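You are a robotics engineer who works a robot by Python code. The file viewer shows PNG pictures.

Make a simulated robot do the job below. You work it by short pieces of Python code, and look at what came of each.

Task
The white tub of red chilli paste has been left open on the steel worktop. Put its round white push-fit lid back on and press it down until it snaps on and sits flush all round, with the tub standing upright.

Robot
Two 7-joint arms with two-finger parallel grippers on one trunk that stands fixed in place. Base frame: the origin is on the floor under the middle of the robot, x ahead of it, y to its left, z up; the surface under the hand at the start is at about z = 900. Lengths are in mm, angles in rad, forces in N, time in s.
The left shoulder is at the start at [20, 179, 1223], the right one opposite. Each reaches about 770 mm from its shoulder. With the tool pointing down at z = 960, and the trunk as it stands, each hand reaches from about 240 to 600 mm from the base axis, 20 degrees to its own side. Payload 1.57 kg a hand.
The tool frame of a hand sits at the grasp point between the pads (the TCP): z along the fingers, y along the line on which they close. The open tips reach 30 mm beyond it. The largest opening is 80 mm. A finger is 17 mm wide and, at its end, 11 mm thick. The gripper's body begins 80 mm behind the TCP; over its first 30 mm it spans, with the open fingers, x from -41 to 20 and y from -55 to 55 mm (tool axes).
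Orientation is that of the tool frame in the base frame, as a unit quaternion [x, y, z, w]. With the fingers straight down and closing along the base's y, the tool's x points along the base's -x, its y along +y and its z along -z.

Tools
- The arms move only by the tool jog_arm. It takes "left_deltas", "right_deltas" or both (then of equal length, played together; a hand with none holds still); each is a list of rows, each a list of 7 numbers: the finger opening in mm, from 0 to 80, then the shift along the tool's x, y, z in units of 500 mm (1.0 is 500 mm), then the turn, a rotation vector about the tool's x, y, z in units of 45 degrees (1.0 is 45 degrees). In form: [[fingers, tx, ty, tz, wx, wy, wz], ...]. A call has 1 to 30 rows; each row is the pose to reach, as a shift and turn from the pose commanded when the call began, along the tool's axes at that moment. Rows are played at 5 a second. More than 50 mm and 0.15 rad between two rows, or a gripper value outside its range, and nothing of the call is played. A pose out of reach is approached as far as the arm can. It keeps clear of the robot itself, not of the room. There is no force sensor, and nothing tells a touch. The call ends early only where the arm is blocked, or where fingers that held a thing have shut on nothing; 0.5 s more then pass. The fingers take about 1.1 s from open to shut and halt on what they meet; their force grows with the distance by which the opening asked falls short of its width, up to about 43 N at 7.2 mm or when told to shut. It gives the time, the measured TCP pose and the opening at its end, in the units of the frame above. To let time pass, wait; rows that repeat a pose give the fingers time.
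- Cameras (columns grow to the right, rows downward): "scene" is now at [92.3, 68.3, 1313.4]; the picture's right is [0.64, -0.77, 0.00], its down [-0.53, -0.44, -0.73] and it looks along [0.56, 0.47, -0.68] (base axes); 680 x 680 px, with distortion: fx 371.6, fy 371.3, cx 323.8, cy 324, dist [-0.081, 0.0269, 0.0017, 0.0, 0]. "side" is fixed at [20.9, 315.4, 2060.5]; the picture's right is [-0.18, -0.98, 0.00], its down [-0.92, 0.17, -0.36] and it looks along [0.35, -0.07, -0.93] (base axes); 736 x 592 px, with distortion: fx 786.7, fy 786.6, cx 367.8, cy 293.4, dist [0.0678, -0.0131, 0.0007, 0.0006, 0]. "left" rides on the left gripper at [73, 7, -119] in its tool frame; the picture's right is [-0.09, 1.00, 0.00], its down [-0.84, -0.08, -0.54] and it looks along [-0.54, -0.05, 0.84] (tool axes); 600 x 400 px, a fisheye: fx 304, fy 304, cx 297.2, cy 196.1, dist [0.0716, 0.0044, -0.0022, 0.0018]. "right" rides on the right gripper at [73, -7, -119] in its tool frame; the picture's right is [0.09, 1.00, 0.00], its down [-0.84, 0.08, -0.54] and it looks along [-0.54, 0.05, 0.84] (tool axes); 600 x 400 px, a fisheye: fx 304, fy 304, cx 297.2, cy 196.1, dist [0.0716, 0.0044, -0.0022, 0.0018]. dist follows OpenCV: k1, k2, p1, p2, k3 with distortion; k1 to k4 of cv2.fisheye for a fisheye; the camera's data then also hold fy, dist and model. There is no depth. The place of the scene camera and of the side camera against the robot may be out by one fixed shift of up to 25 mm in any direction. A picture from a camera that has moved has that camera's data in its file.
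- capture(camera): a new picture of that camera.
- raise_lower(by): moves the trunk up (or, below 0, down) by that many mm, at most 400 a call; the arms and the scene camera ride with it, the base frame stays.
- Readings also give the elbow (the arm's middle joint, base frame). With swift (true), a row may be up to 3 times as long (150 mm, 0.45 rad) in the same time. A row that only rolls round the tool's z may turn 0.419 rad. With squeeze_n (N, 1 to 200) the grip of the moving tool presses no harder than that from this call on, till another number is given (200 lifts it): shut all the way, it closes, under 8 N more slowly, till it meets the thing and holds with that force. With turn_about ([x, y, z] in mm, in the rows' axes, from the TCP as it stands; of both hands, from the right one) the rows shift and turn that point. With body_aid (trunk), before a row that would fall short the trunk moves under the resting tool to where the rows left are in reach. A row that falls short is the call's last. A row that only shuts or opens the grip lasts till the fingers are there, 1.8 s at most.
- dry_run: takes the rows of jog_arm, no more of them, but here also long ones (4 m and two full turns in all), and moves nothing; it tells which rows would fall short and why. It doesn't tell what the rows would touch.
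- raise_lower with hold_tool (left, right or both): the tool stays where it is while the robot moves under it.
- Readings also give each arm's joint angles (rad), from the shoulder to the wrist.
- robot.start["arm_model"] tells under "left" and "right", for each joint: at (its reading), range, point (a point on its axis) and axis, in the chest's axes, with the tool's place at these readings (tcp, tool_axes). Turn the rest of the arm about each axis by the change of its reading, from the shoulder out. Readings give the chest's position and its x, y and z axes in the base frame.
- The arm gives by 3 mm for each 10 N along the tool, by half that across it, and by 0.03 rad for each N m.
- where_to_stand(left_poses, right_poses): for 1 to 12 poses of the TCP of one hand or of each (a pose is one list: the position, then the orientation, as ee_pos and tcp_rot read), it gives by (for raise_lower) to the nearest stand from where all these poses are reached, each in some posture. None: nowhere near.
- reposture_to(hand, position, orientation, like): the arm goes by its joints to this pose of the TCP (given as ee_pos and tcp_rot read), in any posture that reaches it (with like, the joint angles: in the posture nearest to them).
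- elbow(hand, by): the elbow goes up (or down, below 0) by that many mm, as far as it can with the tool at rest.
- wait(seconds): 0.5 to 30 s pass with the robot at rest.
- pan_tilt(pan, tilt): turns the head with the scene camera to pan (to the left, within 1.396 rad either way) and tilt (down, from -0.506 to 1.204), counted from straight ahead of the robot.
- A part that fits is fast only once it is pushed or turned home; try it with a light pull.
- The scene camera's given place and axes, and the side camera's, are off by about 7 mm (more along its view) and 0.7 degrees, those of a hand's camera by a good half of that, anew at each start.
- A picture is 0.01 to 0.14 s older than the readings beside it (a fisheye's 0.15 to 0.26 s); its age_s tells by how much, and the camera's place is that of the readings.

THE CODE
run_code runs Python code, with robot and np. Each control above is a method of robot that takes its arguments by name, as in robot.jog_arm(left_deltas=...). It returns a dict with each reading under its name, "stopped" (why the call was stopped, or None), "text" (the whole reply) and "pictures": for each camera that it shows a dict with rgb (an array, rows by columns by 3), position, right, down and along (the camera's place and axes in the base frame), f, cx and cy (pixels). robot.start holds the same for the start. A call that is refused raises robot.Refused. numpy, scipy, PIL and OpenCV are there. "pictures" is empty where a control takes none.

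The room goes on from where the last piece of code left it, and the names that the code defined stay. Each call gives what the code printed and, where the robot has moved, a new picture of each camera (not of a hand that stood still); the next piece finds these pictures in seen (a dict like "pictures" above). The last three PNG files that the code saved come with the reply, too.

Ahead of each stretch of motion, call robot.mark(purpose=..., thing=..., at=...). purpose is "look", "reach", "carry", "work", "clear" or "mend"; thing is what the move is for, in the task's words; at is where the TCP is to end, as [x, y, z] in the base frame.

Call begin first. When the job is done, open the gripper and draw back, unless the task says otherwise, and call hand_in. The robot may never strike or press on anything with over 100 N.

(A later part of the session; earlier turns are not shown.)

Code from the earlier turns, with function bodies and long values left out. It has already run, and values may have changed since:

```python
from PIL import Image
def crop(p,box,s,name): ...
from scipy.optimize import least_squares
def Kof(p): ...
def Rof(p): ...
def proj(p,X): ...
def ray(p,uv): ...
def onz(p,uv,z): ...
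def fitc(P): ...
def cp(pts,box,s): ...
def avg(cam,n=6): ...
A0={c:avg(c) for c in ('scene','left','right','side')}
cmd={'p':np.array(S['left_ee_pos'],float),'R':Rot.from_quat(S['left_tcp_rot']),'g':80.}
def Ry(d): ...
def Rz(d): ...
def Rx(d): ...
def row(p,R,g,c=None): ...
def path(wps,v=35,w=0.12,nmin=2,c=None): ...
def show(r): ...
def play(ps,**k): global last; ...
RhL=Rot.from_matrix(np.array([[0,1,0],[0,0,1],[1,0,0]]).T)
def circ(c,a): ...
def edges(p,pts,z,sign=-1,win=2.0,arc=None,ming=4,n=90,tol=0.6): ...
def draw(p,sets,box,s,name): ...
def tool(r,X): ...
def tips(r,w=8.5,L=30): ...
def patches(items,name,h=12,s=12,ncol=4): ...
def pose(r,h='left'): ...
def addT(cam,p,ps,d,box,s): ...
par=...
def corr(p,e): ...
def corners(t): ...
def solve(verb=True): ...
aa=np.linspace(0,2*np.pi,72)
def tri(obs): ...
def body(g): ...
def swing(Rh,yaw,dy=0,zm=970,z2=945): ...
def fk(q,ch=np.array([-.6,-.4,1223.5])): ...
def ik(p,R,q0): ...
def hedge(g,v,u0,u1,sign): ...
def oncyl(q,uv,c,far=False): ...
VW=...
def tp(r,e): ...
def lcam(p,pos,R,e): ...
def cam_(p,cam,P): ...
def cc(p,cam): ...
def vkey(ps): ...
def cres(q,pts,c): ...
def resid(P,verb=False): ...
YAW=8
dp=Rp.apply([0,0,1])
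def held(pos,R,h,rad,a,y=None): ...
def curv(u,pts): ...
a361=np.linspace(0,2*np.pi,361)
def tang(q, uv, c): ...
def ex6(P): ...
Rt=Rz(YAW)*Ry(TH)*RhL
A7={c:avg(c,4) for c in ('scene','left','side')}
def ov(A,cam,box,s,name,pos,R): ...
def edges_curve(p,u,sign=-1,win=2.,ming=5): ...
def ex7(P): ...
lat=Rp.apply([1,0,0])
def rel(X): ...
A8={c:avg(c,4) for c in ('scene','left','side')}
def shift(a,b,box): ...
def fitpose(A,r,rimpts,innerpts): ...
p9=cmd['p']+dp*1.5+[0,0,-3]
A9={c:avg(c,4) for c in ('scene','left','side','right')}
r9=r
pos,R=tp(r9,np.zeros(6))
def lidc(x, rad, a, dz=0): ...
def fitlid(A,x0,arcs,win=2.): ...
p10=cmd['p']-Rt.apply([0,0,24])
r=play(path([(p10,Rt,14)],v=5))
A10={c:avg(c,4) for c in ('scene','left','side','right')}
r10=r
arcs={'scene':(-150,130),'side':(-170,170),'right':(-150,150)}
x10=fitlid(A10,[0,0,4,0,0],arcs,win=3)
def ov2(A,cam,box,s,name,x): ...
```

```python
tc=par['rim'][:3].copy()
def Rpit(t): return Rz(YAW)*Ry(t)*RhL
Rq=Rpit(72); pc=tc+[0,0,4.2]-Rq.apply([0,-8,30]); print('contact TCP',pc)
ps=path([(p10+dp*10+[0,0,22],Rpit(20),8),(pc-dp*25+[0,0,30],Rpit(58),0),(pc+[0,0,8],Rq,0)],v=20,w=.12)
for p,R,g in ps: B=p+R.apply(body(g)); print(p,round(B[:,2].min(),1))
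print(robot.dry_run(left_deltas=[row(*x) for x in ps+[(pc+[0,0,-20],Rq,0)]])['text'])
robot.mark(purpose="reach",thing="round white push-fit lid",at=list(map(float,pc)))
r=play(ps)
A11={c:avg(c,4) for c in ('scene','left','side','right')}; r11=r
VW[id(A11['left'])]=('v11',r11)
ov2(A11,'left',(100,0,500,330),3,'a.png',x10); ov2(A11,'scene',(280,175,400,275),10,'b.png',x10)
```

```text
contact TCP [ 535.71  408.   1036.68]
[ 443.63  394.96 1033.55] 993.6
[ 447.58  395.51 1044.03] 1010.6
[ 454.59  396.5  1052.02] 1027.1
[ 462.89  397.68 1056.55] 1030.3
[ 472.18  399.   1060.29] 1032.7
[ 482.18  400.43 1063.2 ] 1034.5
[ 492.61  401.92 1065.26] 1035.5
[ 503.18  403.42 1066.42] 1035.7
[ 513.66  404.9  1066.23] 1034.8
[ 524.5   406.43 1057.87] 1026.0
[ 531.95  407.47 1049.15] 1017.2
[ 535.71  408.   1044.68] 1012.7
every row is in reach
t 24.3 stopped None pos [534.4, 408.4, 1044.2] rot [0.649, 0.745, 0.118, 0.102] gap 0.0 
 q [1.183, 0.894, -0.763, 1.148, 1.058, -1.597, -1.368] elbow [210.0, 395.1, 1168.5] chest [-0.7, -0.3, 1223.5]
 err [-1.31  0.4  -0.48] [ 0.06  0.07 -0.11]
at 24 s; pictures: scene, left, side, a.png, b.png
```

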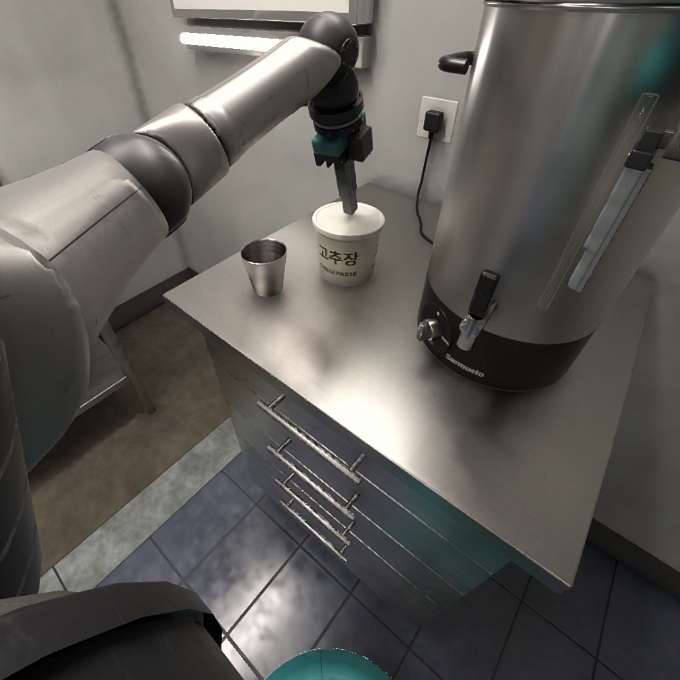

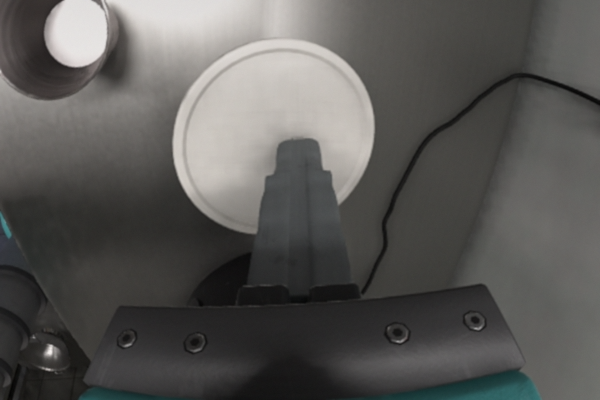

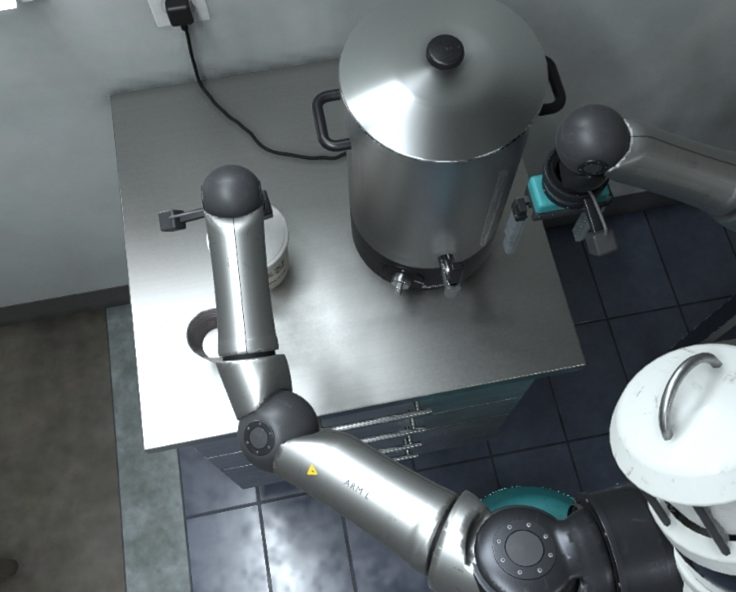

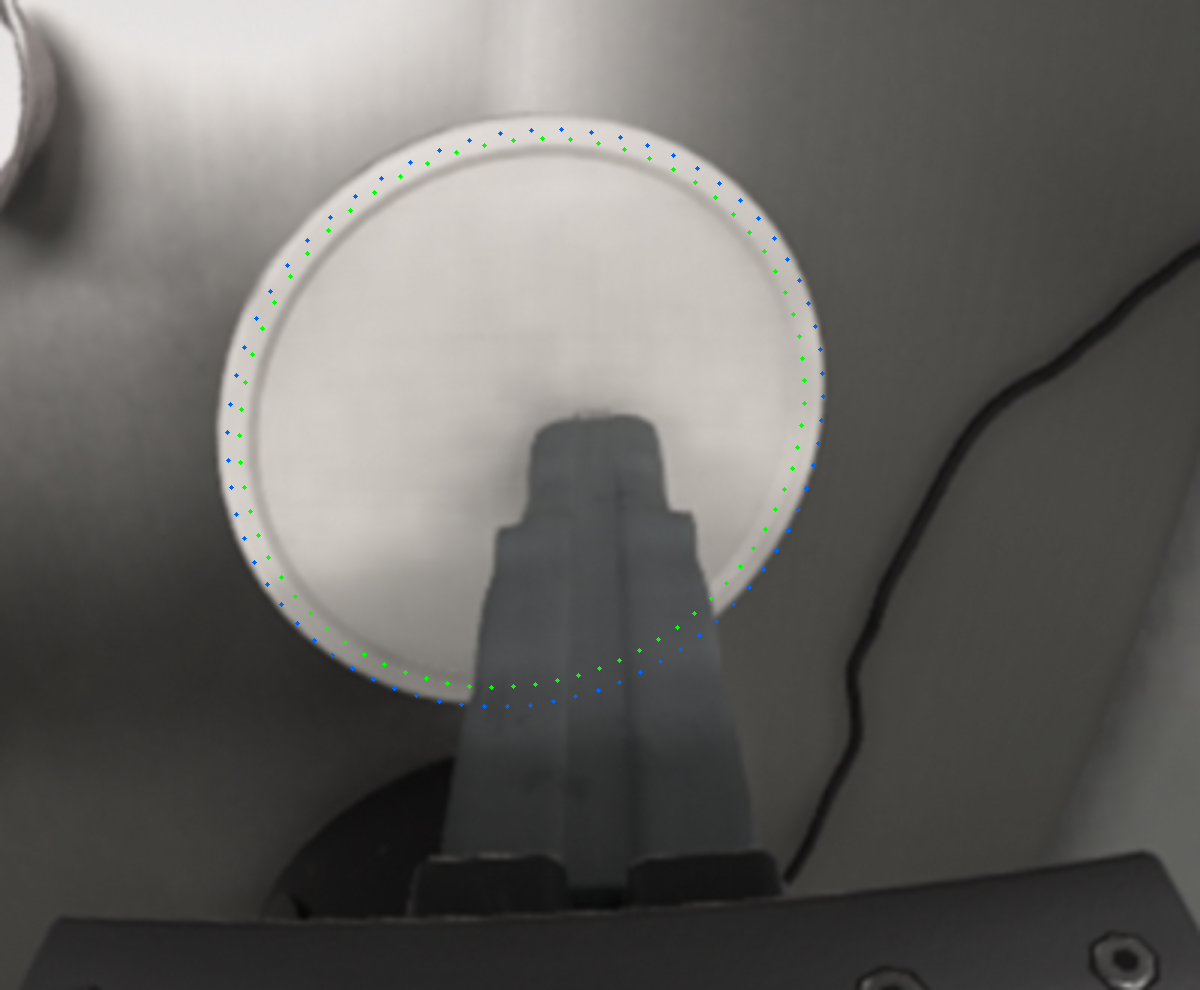

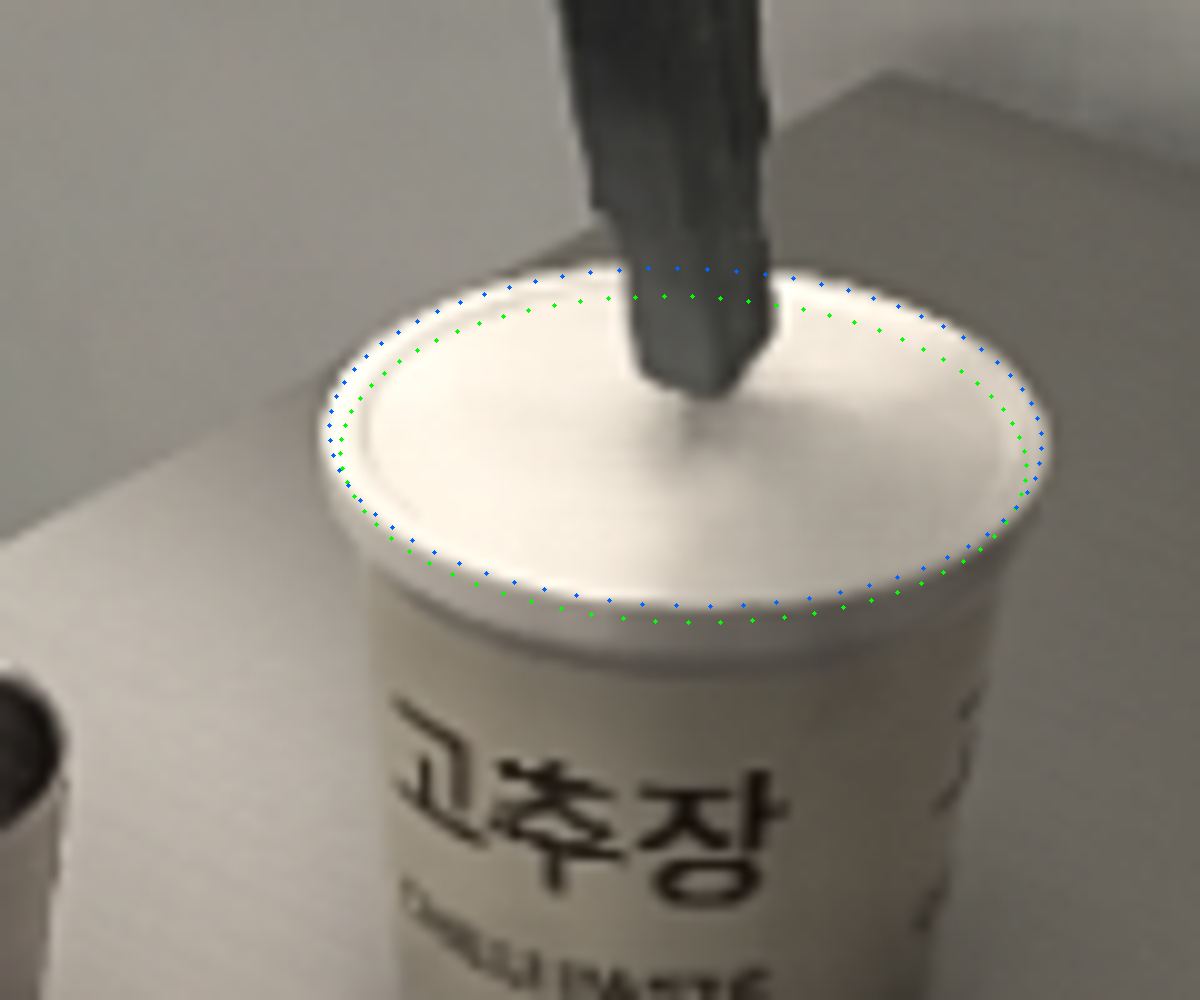

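```python
pc2=pc+lat*1.0
def pr(dz): return (pc2+[0,0,dz]+dp*max(0,-dz)*.13,Rq,0)
robot.mark(purpose="work",thing="round white push-fit lid",at=list(map(float,pc2+[0,0,-2])))
r=play([pr(z) for z in (4.5,1,-2,-5,-8,-10.5,-12)])
A12={c:avg(c,4) for c in ('scene','left','side','right')}; r12=r
VW[id(A12['left'])]=('v12',r12)
arcs={'scene':(60,365),'right':(-150,180)}
x11=fitlid(A11,x10,arcs); x12=fitlid(A12,x10,arcs)
for nm,box in (('tub',(333,250,362,282)),('lid left',(308,205,325,232)),('lid right',(372,205,390,232)),('lid front',(335,231,365,240))): print(nm,shift(A11['scene'],A12['scene'],box))
ov2(A12,'scene',(280,175,400,275),10,'b.png',x10); print(A12['scene']['position'])
```

```text
t 25.8 stopped None pos [534.6, 409.3, 1035.4] rot [0.647, 0.745, 0.12, 0.107] gap 0.0 
 q [1.162, 0.894, -0.757, 1.138, 1.056, -1.567, -1.374] elbow [208.5, 394.8, 1162.4] chest [-1.6, -1.6, 1223.7]
 err [-2.52  0.09 10.72] [-0.16 -0.54  0.02]
lid s,lat,h,pitch,roll [-1.79 -1.01  5.26  0.   -0.27] rms 0.36 {'scene': 70, 'right': 65}
lid s,lat,h,pitch,roll [-1.89 -1.02  4.7  -0.04 -0.39] rms 0.49 {'scene': 70, 'right': 66}
tub [0.16 0.1 ]
lid left [0.49 0.89]
lid right [0.03 1.03]
lid front [0.02 0.87]
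[  90.3   67.2 1313.4]
at 26 s; pictures: scene, left, side, b.png
```

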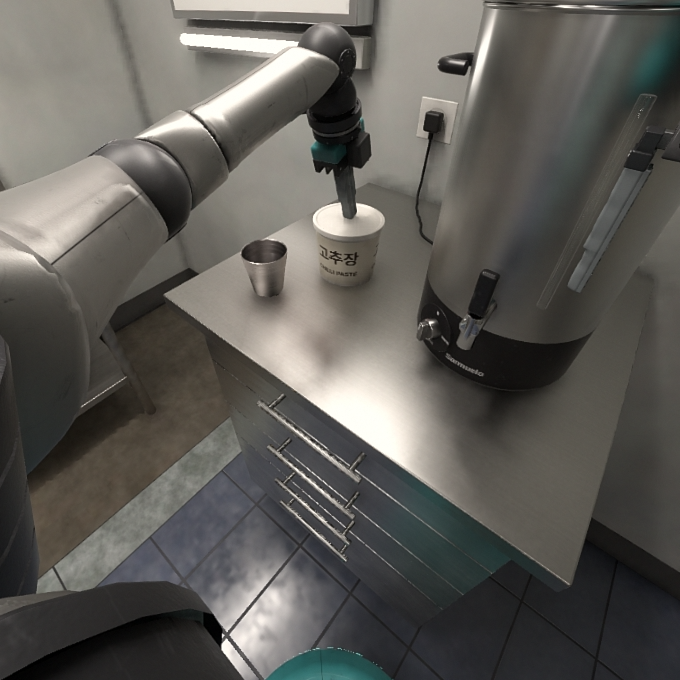

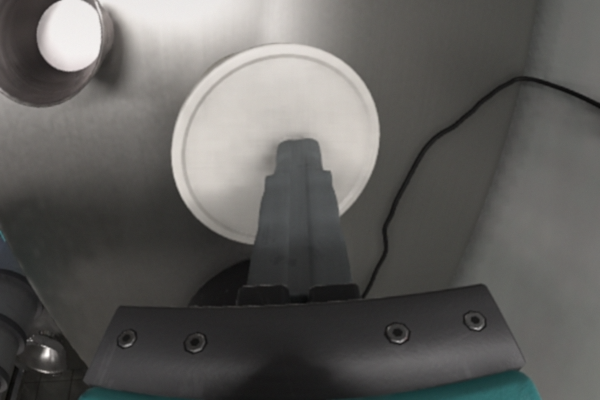

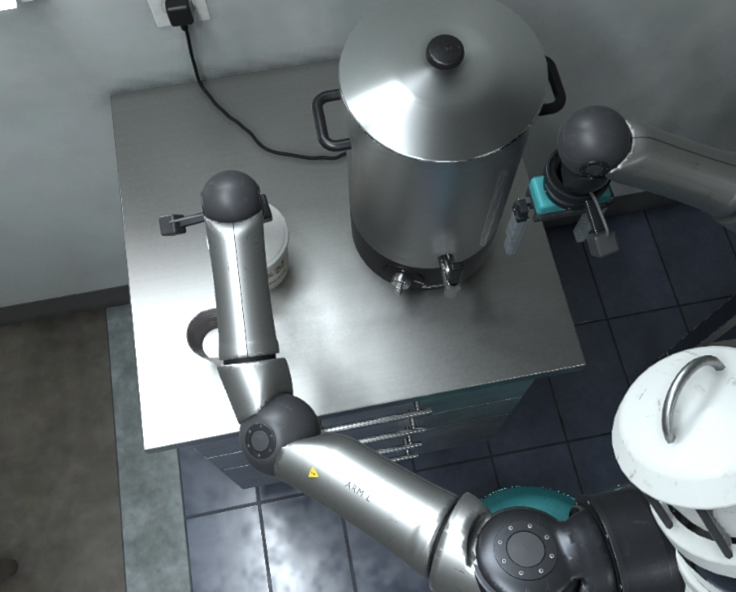

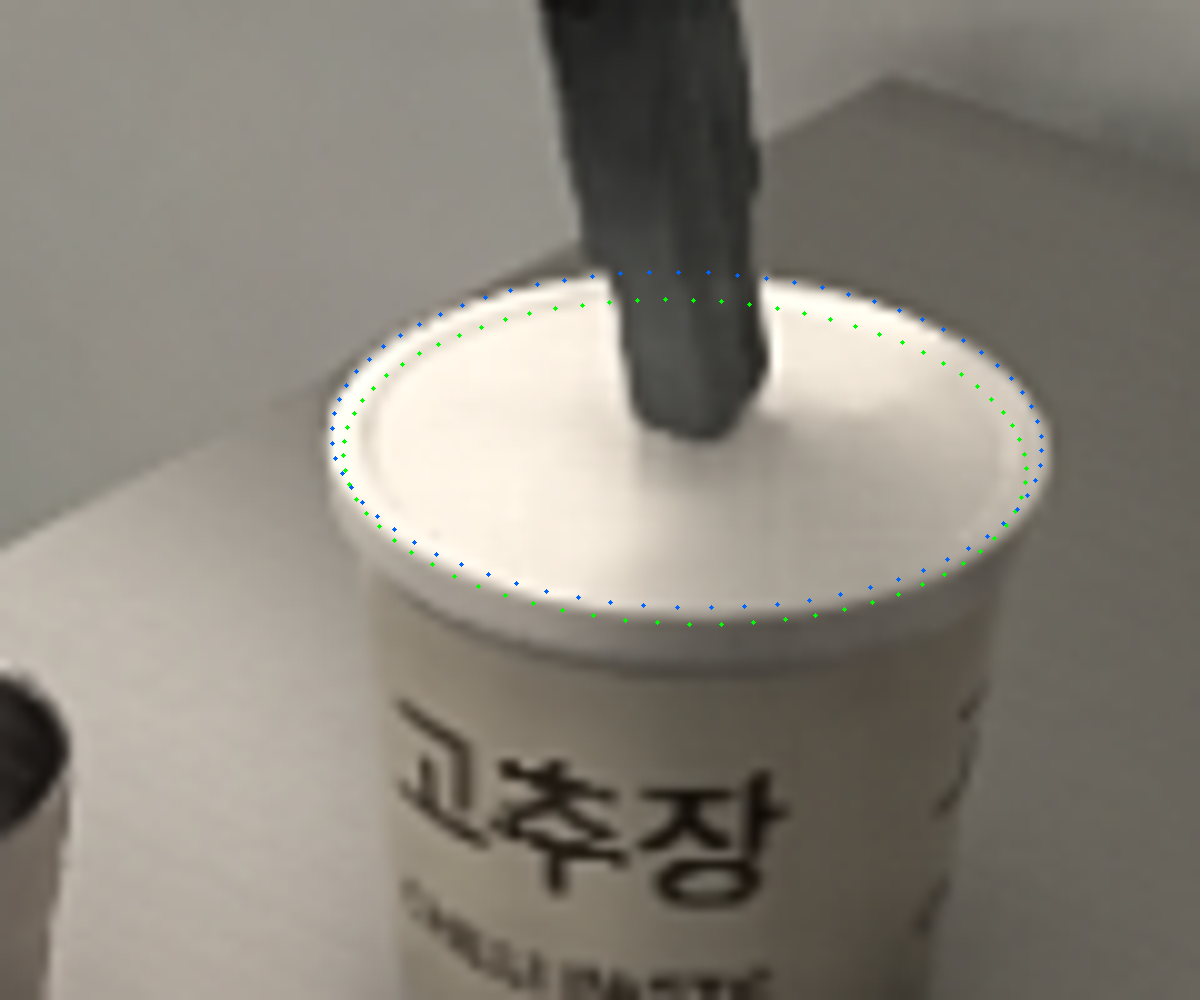

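```python
robot.mark(purpose="work",thing="round white push-fit lid",at=list(map(float,pc2+[0,0,-2])))
r=play([pr(z) for z in (-14,-16,-18)])
A13={c:avg(c,4) for c in ('scene','left','side','right')}; r13=r
VW[id(A13['left'])]=('v13',r13)
def rep(A):
    for nm,box in (('tub',(333,250,362,282)),('cup',(238,236,290,298)),('lid left',(308,205,325,232)),('lid right',(372,205,390,232)),('lid front',(335,231,365,240))): print('  ',nm,shift(A11['scene'],A['scene'],box))
    for nm,box in (('R tub',(515,185,550,212)),('R lid',(565,205,592,250)),('R lid2',(516,250,550,278))): print('  ',nm,shift(A11['right'],A['right'],box))
print('38N');rep(A12);print('55N');rep(A13)
Image.fromarray(np.hstack([draw(A['scene'],[],(305,195,392,290),6,None) for A in (A11,A12,A13)])).save('a.png')
Image.fromarray(np.hstack([draw(A['right'],[],(490,175,595,285),5,None) for A in (A11,A12,A13)])).save('b.png')
```

```text
t 26.5 stopped None pos [533.7, 409.3, 1035.5] rot [0.647, 0.745, 0.122, 0.108] gap 0.0 
 q [1.157, 0.894, -0.756, 1.134, 1.056, -1.559, -1.375] elbow [209.2, 393.6, 1161.7] chest [-3.3, -2.1, 1223.4]
 err [-4.19 -0.02 16.82] [-0.07 -0.77  0.03]
38N
   tub [0.16 0.1 ]
   cup [0.41 0.05]
   lid left [0.49 0.89]
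   lid right [0.03 1.03]
   lid front [0.02 0.87]
   R tub [-0.65  0.48]
   R lid [-1.06  0.4 ]
   R lid2 [-2.08  0.59]
55N
   tub [0.23 0.14]
   cup [0.59 0.13]
   lid left [0.66 0.98]
   lid right [0.03 1.2 ]
   lid front [-0.01  0.94]
   R tub [-0.81  0.67]
   R lid [-1.63 -0.02]
   R lid2 [-2.63  0.12]
at 27 s; pictures: scene, side, a.png, b.png
```

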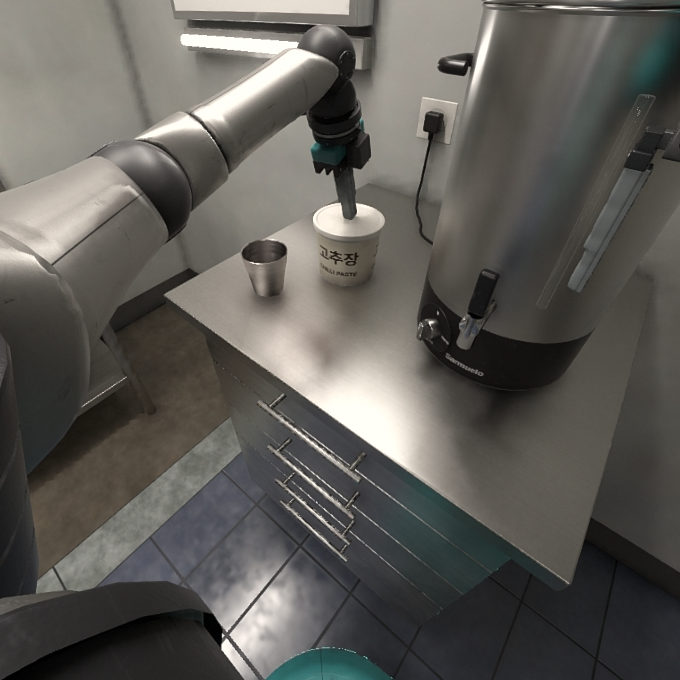

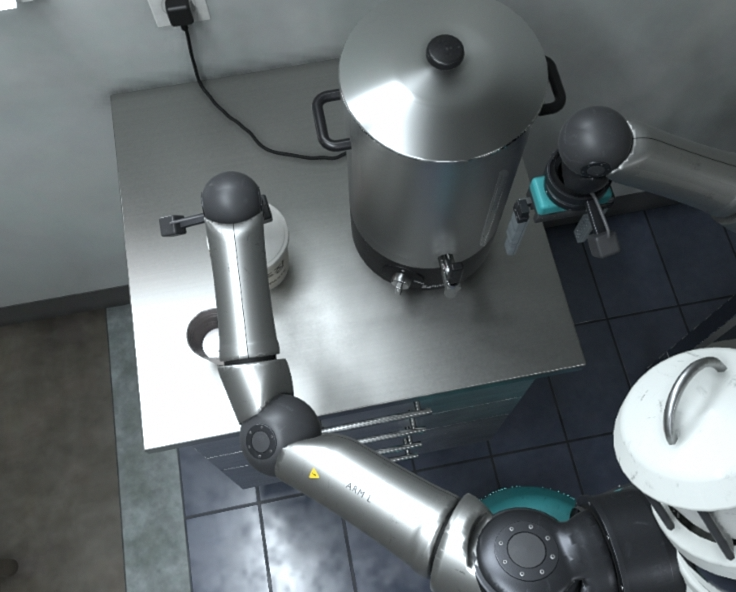

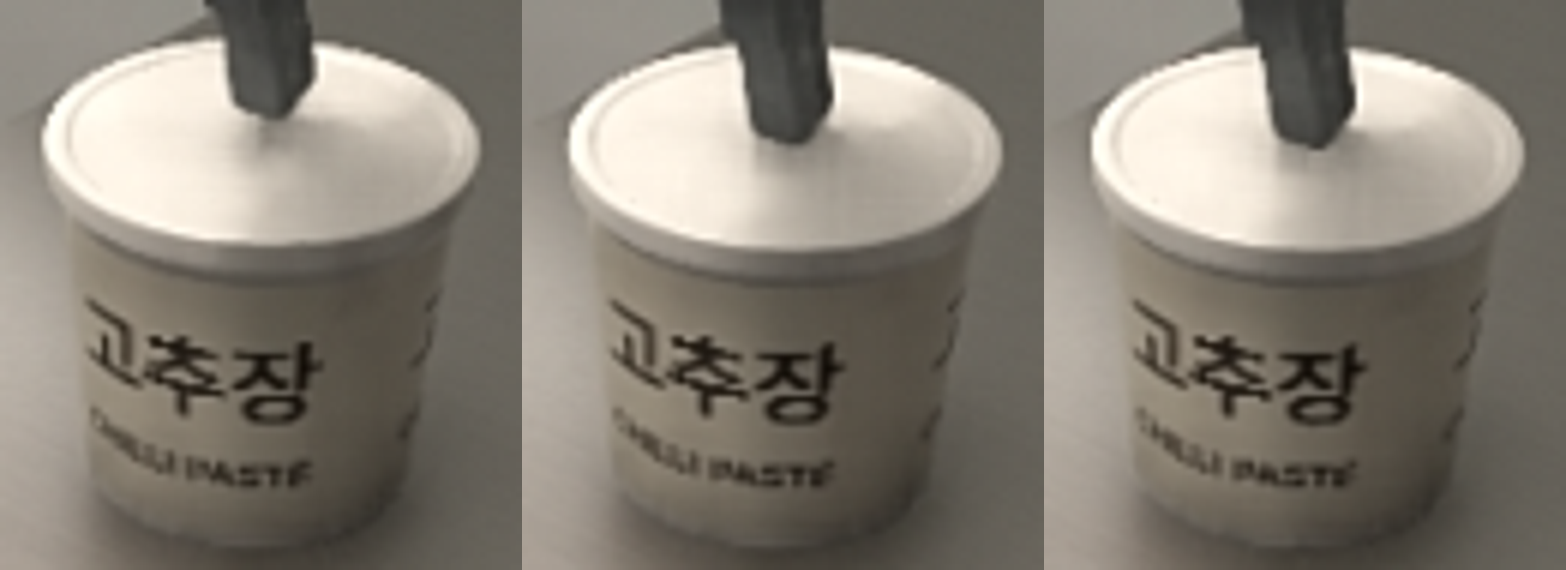

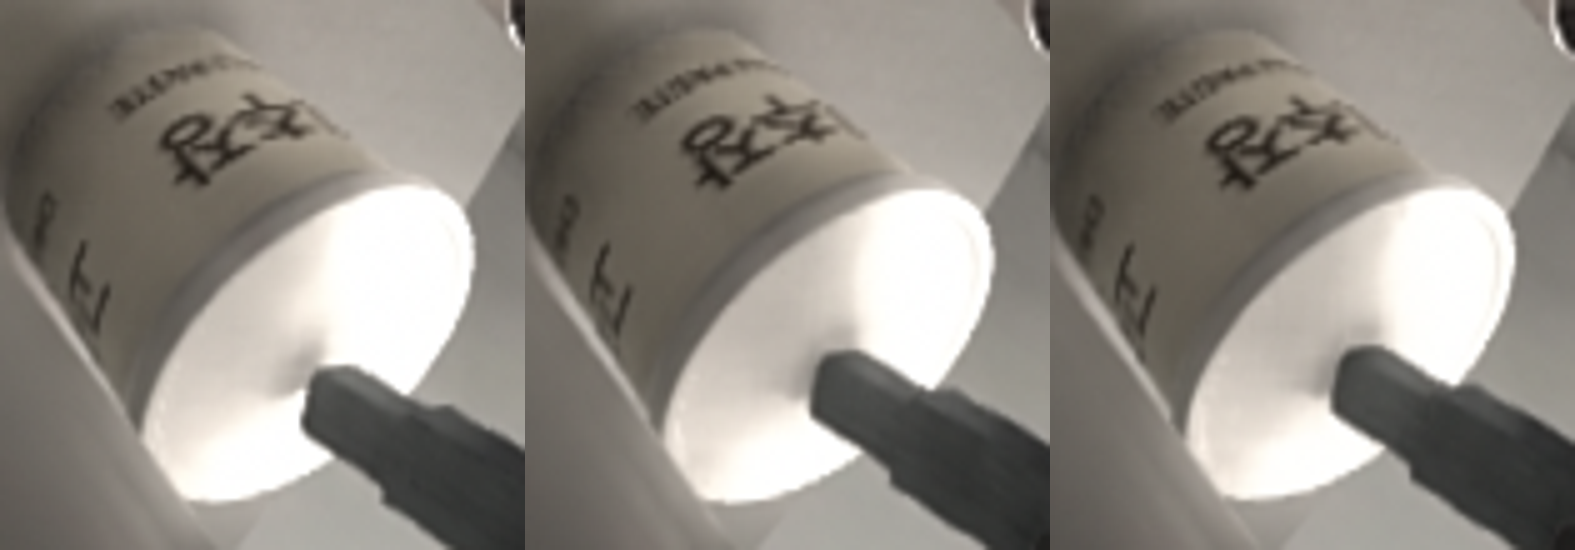

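```python
robot.mark(purpose="clear",thing="round white push-fit lid",at=list(map(float,pc2+[0,0,25])))
r=play([pr(z) for z in (-13,-6,2,11,20,25)])
A14={c:avg(c,6) for c in ('scene','left','side','right')}; r14=r
VW[id(A14['left'])]=('v14',r14)
rep(A14); x14=fitlid(A14,x10,arcs); print(x14-x11)
print('side lid',shift(A11['side'],A14['side'],(274,212,295,258)))
Image.fromarray(np.hstack([draw(A['scene'],[],(305,195,392,290),6,None) for A in (A11,A13,A14)])).save('a.png')
```

```text
t 28.0 stopped None pos [535.4, 407.3, 1062.7] rot [0.648, 0.745, 0.117, 0.103] gap 0.0 
 q [1.223, 0.885, -0.754, 1.133, 1.052, -1.637, -1.377] elbow [211.6, 389.9, 1173.1] chest [-0.5, 0.2, 1222.0]
 err [-0.17 -1.69  1.02] [-0.11  0.04 -0.05]
   tub [ 0.01 -0.03]
   cup [-0.03  0.  ]
   lid left [0.17 0.58]
   lid right [-0.11  0.7 ]
   lid front [1.79 0.66]
   R tub [-0.3   0.03]
   R lid [-0.79 -0.26]
   R lid2 [-0.73 -0.65]
lid s,lat,h,pitch,roll [-3.54 -2.21  4.86  0.4  -0.55] rms 0.31 {'scene': 70, 'right': 61}
[-1.76 -1.19 -0.4   0.4  -0.28]
side lid [0.06 0.4 ]
at 28 s; pictures: scene, left, side, a.png
```

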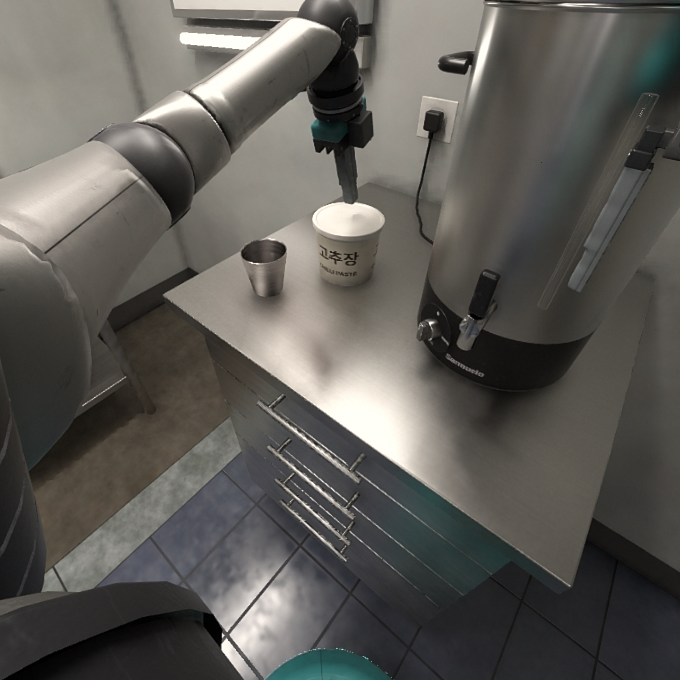

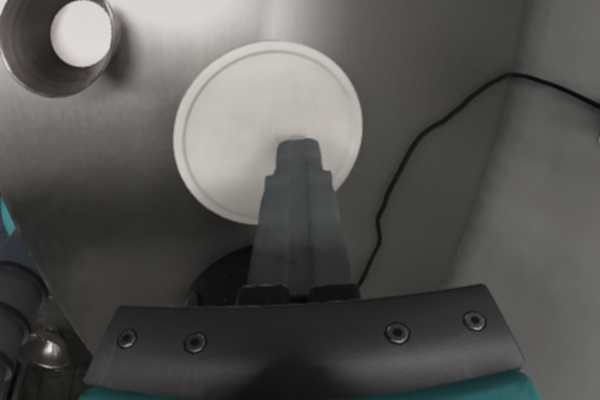

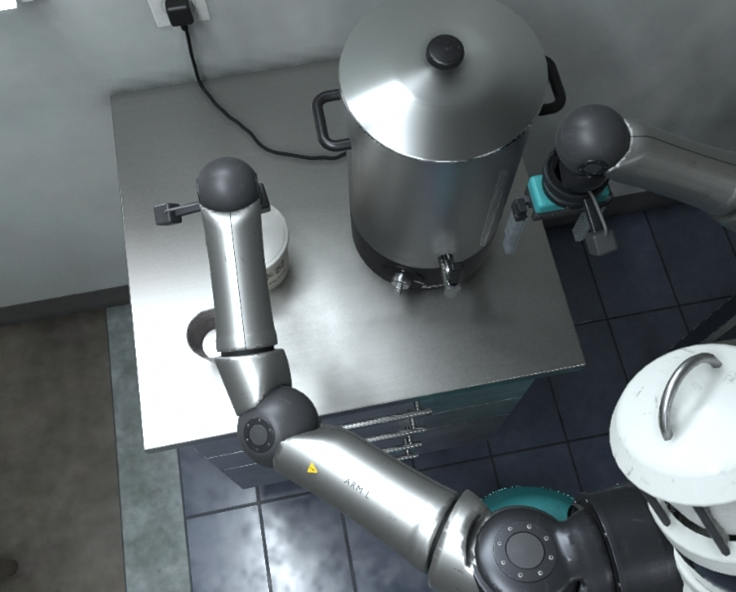

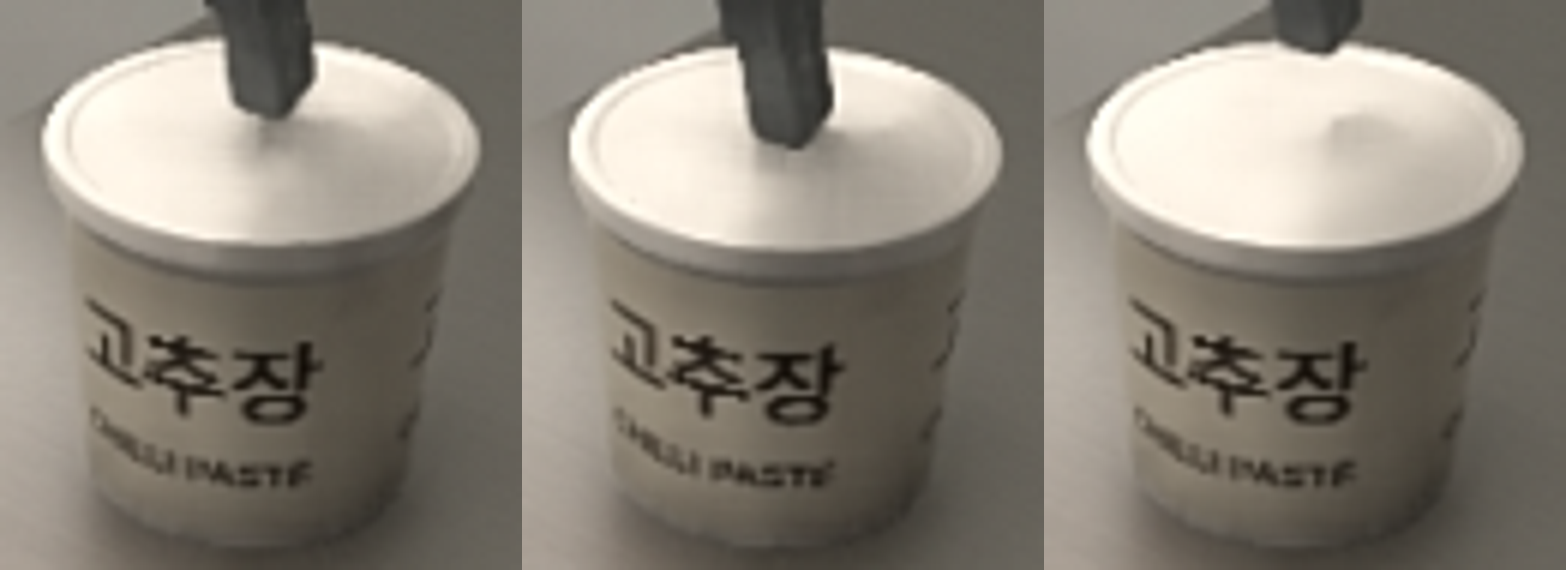

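```python
def fit3(A,arcs):
    x=np.array([4.,.01,.01]); off={'scene':shift(A0['scene'],A['scene'],(333,250,362,282)),'right':shift(A0['right'],A['right'],(515,185,550,212)),'side':np.zeros(2)}
    for it in range(2):
        e={cam:edges_curve(A[cam],off[cam]+proj(cc(A0[cam],cam),lidc([0,0,*x],58.7,np.radians(np.linspace(*arc,70)))))-off[cam] for cam,arc in arcs.items()}
        f=lambda x:np.concatenate([curv(proj(cc(A0[cam],cam),lidc([0,0,*x],par['lid'][3],a361)),ee)-par['bias'][0] for cam,ee in e.items()])
        s=least_squares(f,x,loss='soft_l1',f_scale=.3); x=s.x
    return x,round(s.fun.std(),2)
for nm,A in (('loose',A11),('pressed',A14)):
    print(nm,'h,pitch,roll',fit3(A,arcs),fit3(A,{'scene':(60,365)}),fit3(A,{'right':(-150,180)}))
```

```text
loose h,pitch,roll (array([ 4.26, -0.09, -0.1 ]), np.float64(0.36)) (array([ 4.38,  0.02, -0.09]), np.float64(0.15)) (array([ 4.1 , -0.33, -0.16]), np.float64(0.48))
pressed h,pitch,roll (array([ 3.07,  0.01, -0.22]), np.float64(0.36)) (array([ 3.22,  0.08, -0.29]), np.float64(0.15)) (array([ 2.88, -0.17, -0.17]), np.float64(0.47))
at 28 s; pictures: none, as the robot has not moved
```

```python
pe=pc2-dp*110+[0,0,110]
robot.mark(purpose="clear",thing="white tub of red chilli paste",at=list(map(float,pe)))
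ps=path([(pe,Rq,80)],v=28)
print(robot.dry_run(left_deltas=[row(*x) for x in ps])['text'])
r=play(ps)
A15={c:avg(c,4) for c in ('scene','left','side','right')}
print(fit3(A15,{'scene':(0,359),'right':(-150,180)}))
print('tub',shift(A0['scene'],A15['scene'],(333,250,362,282)),'cup',shift(A0['scene'],A15['scene'],(238,236,290,298)))
crop(A15['scene'],(220,170,420,320),5,'a.png')
```

```text
every row is in reach
t 29.8 stopped None pos [425.7, 396.5, 1146.7] rot [0.648, 0.746, 0.119, 0.102] gap 80.1 
 q [1.192, 1.197, -0.634, 1.674, 1.314, -1.88, -1.117] elbow [143.5, 442.7, 1200.7] chest [0.6, 0.5, 1223.5]
 err [-0.94  2.82  0.02] [ 0.12 -0.01  0.06]
(array([ 2.97, -0.22, -0.09]), np.float64(0.33))
tub [-0.07  0.34] cup [-0.1   0.36]
at 30 s; pictures: scene, left, side, a.png
```

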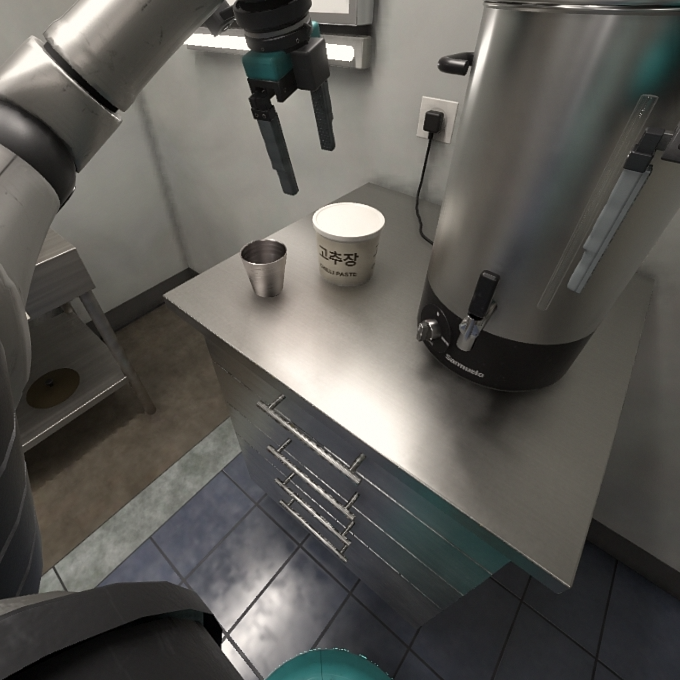

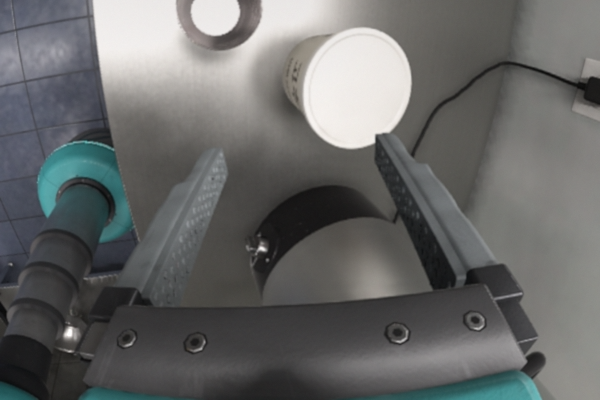

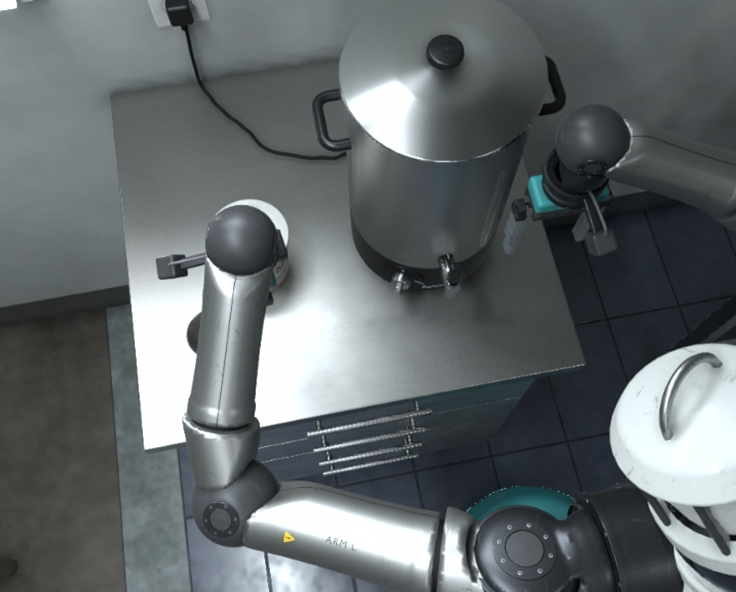

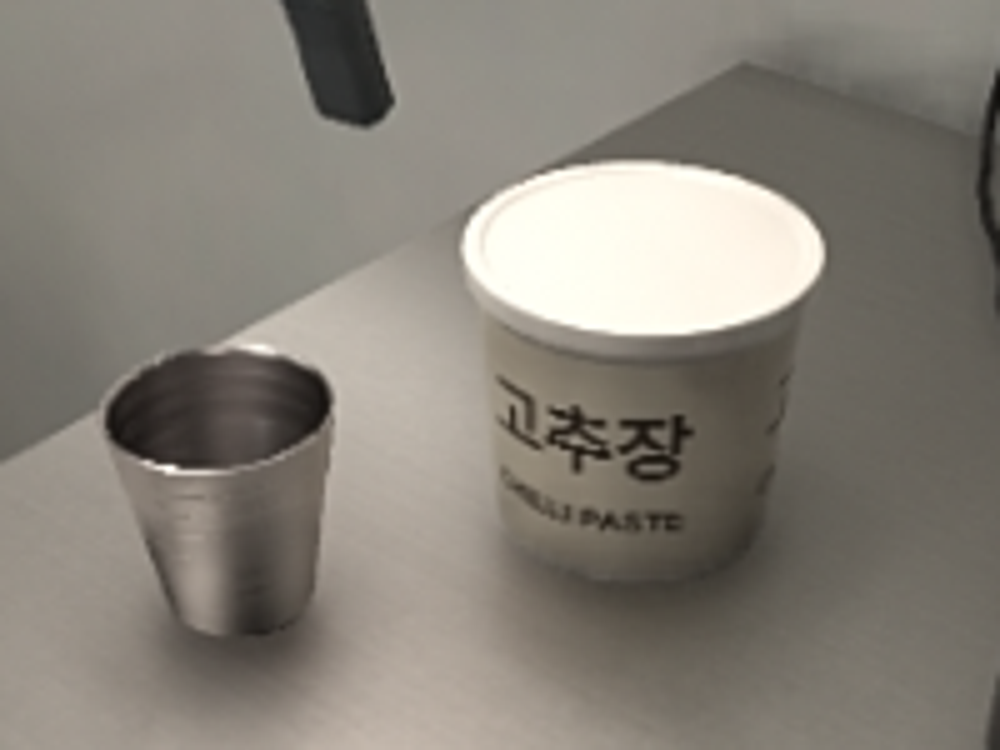

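Request:
hand_in()

```text
Handed in.
```

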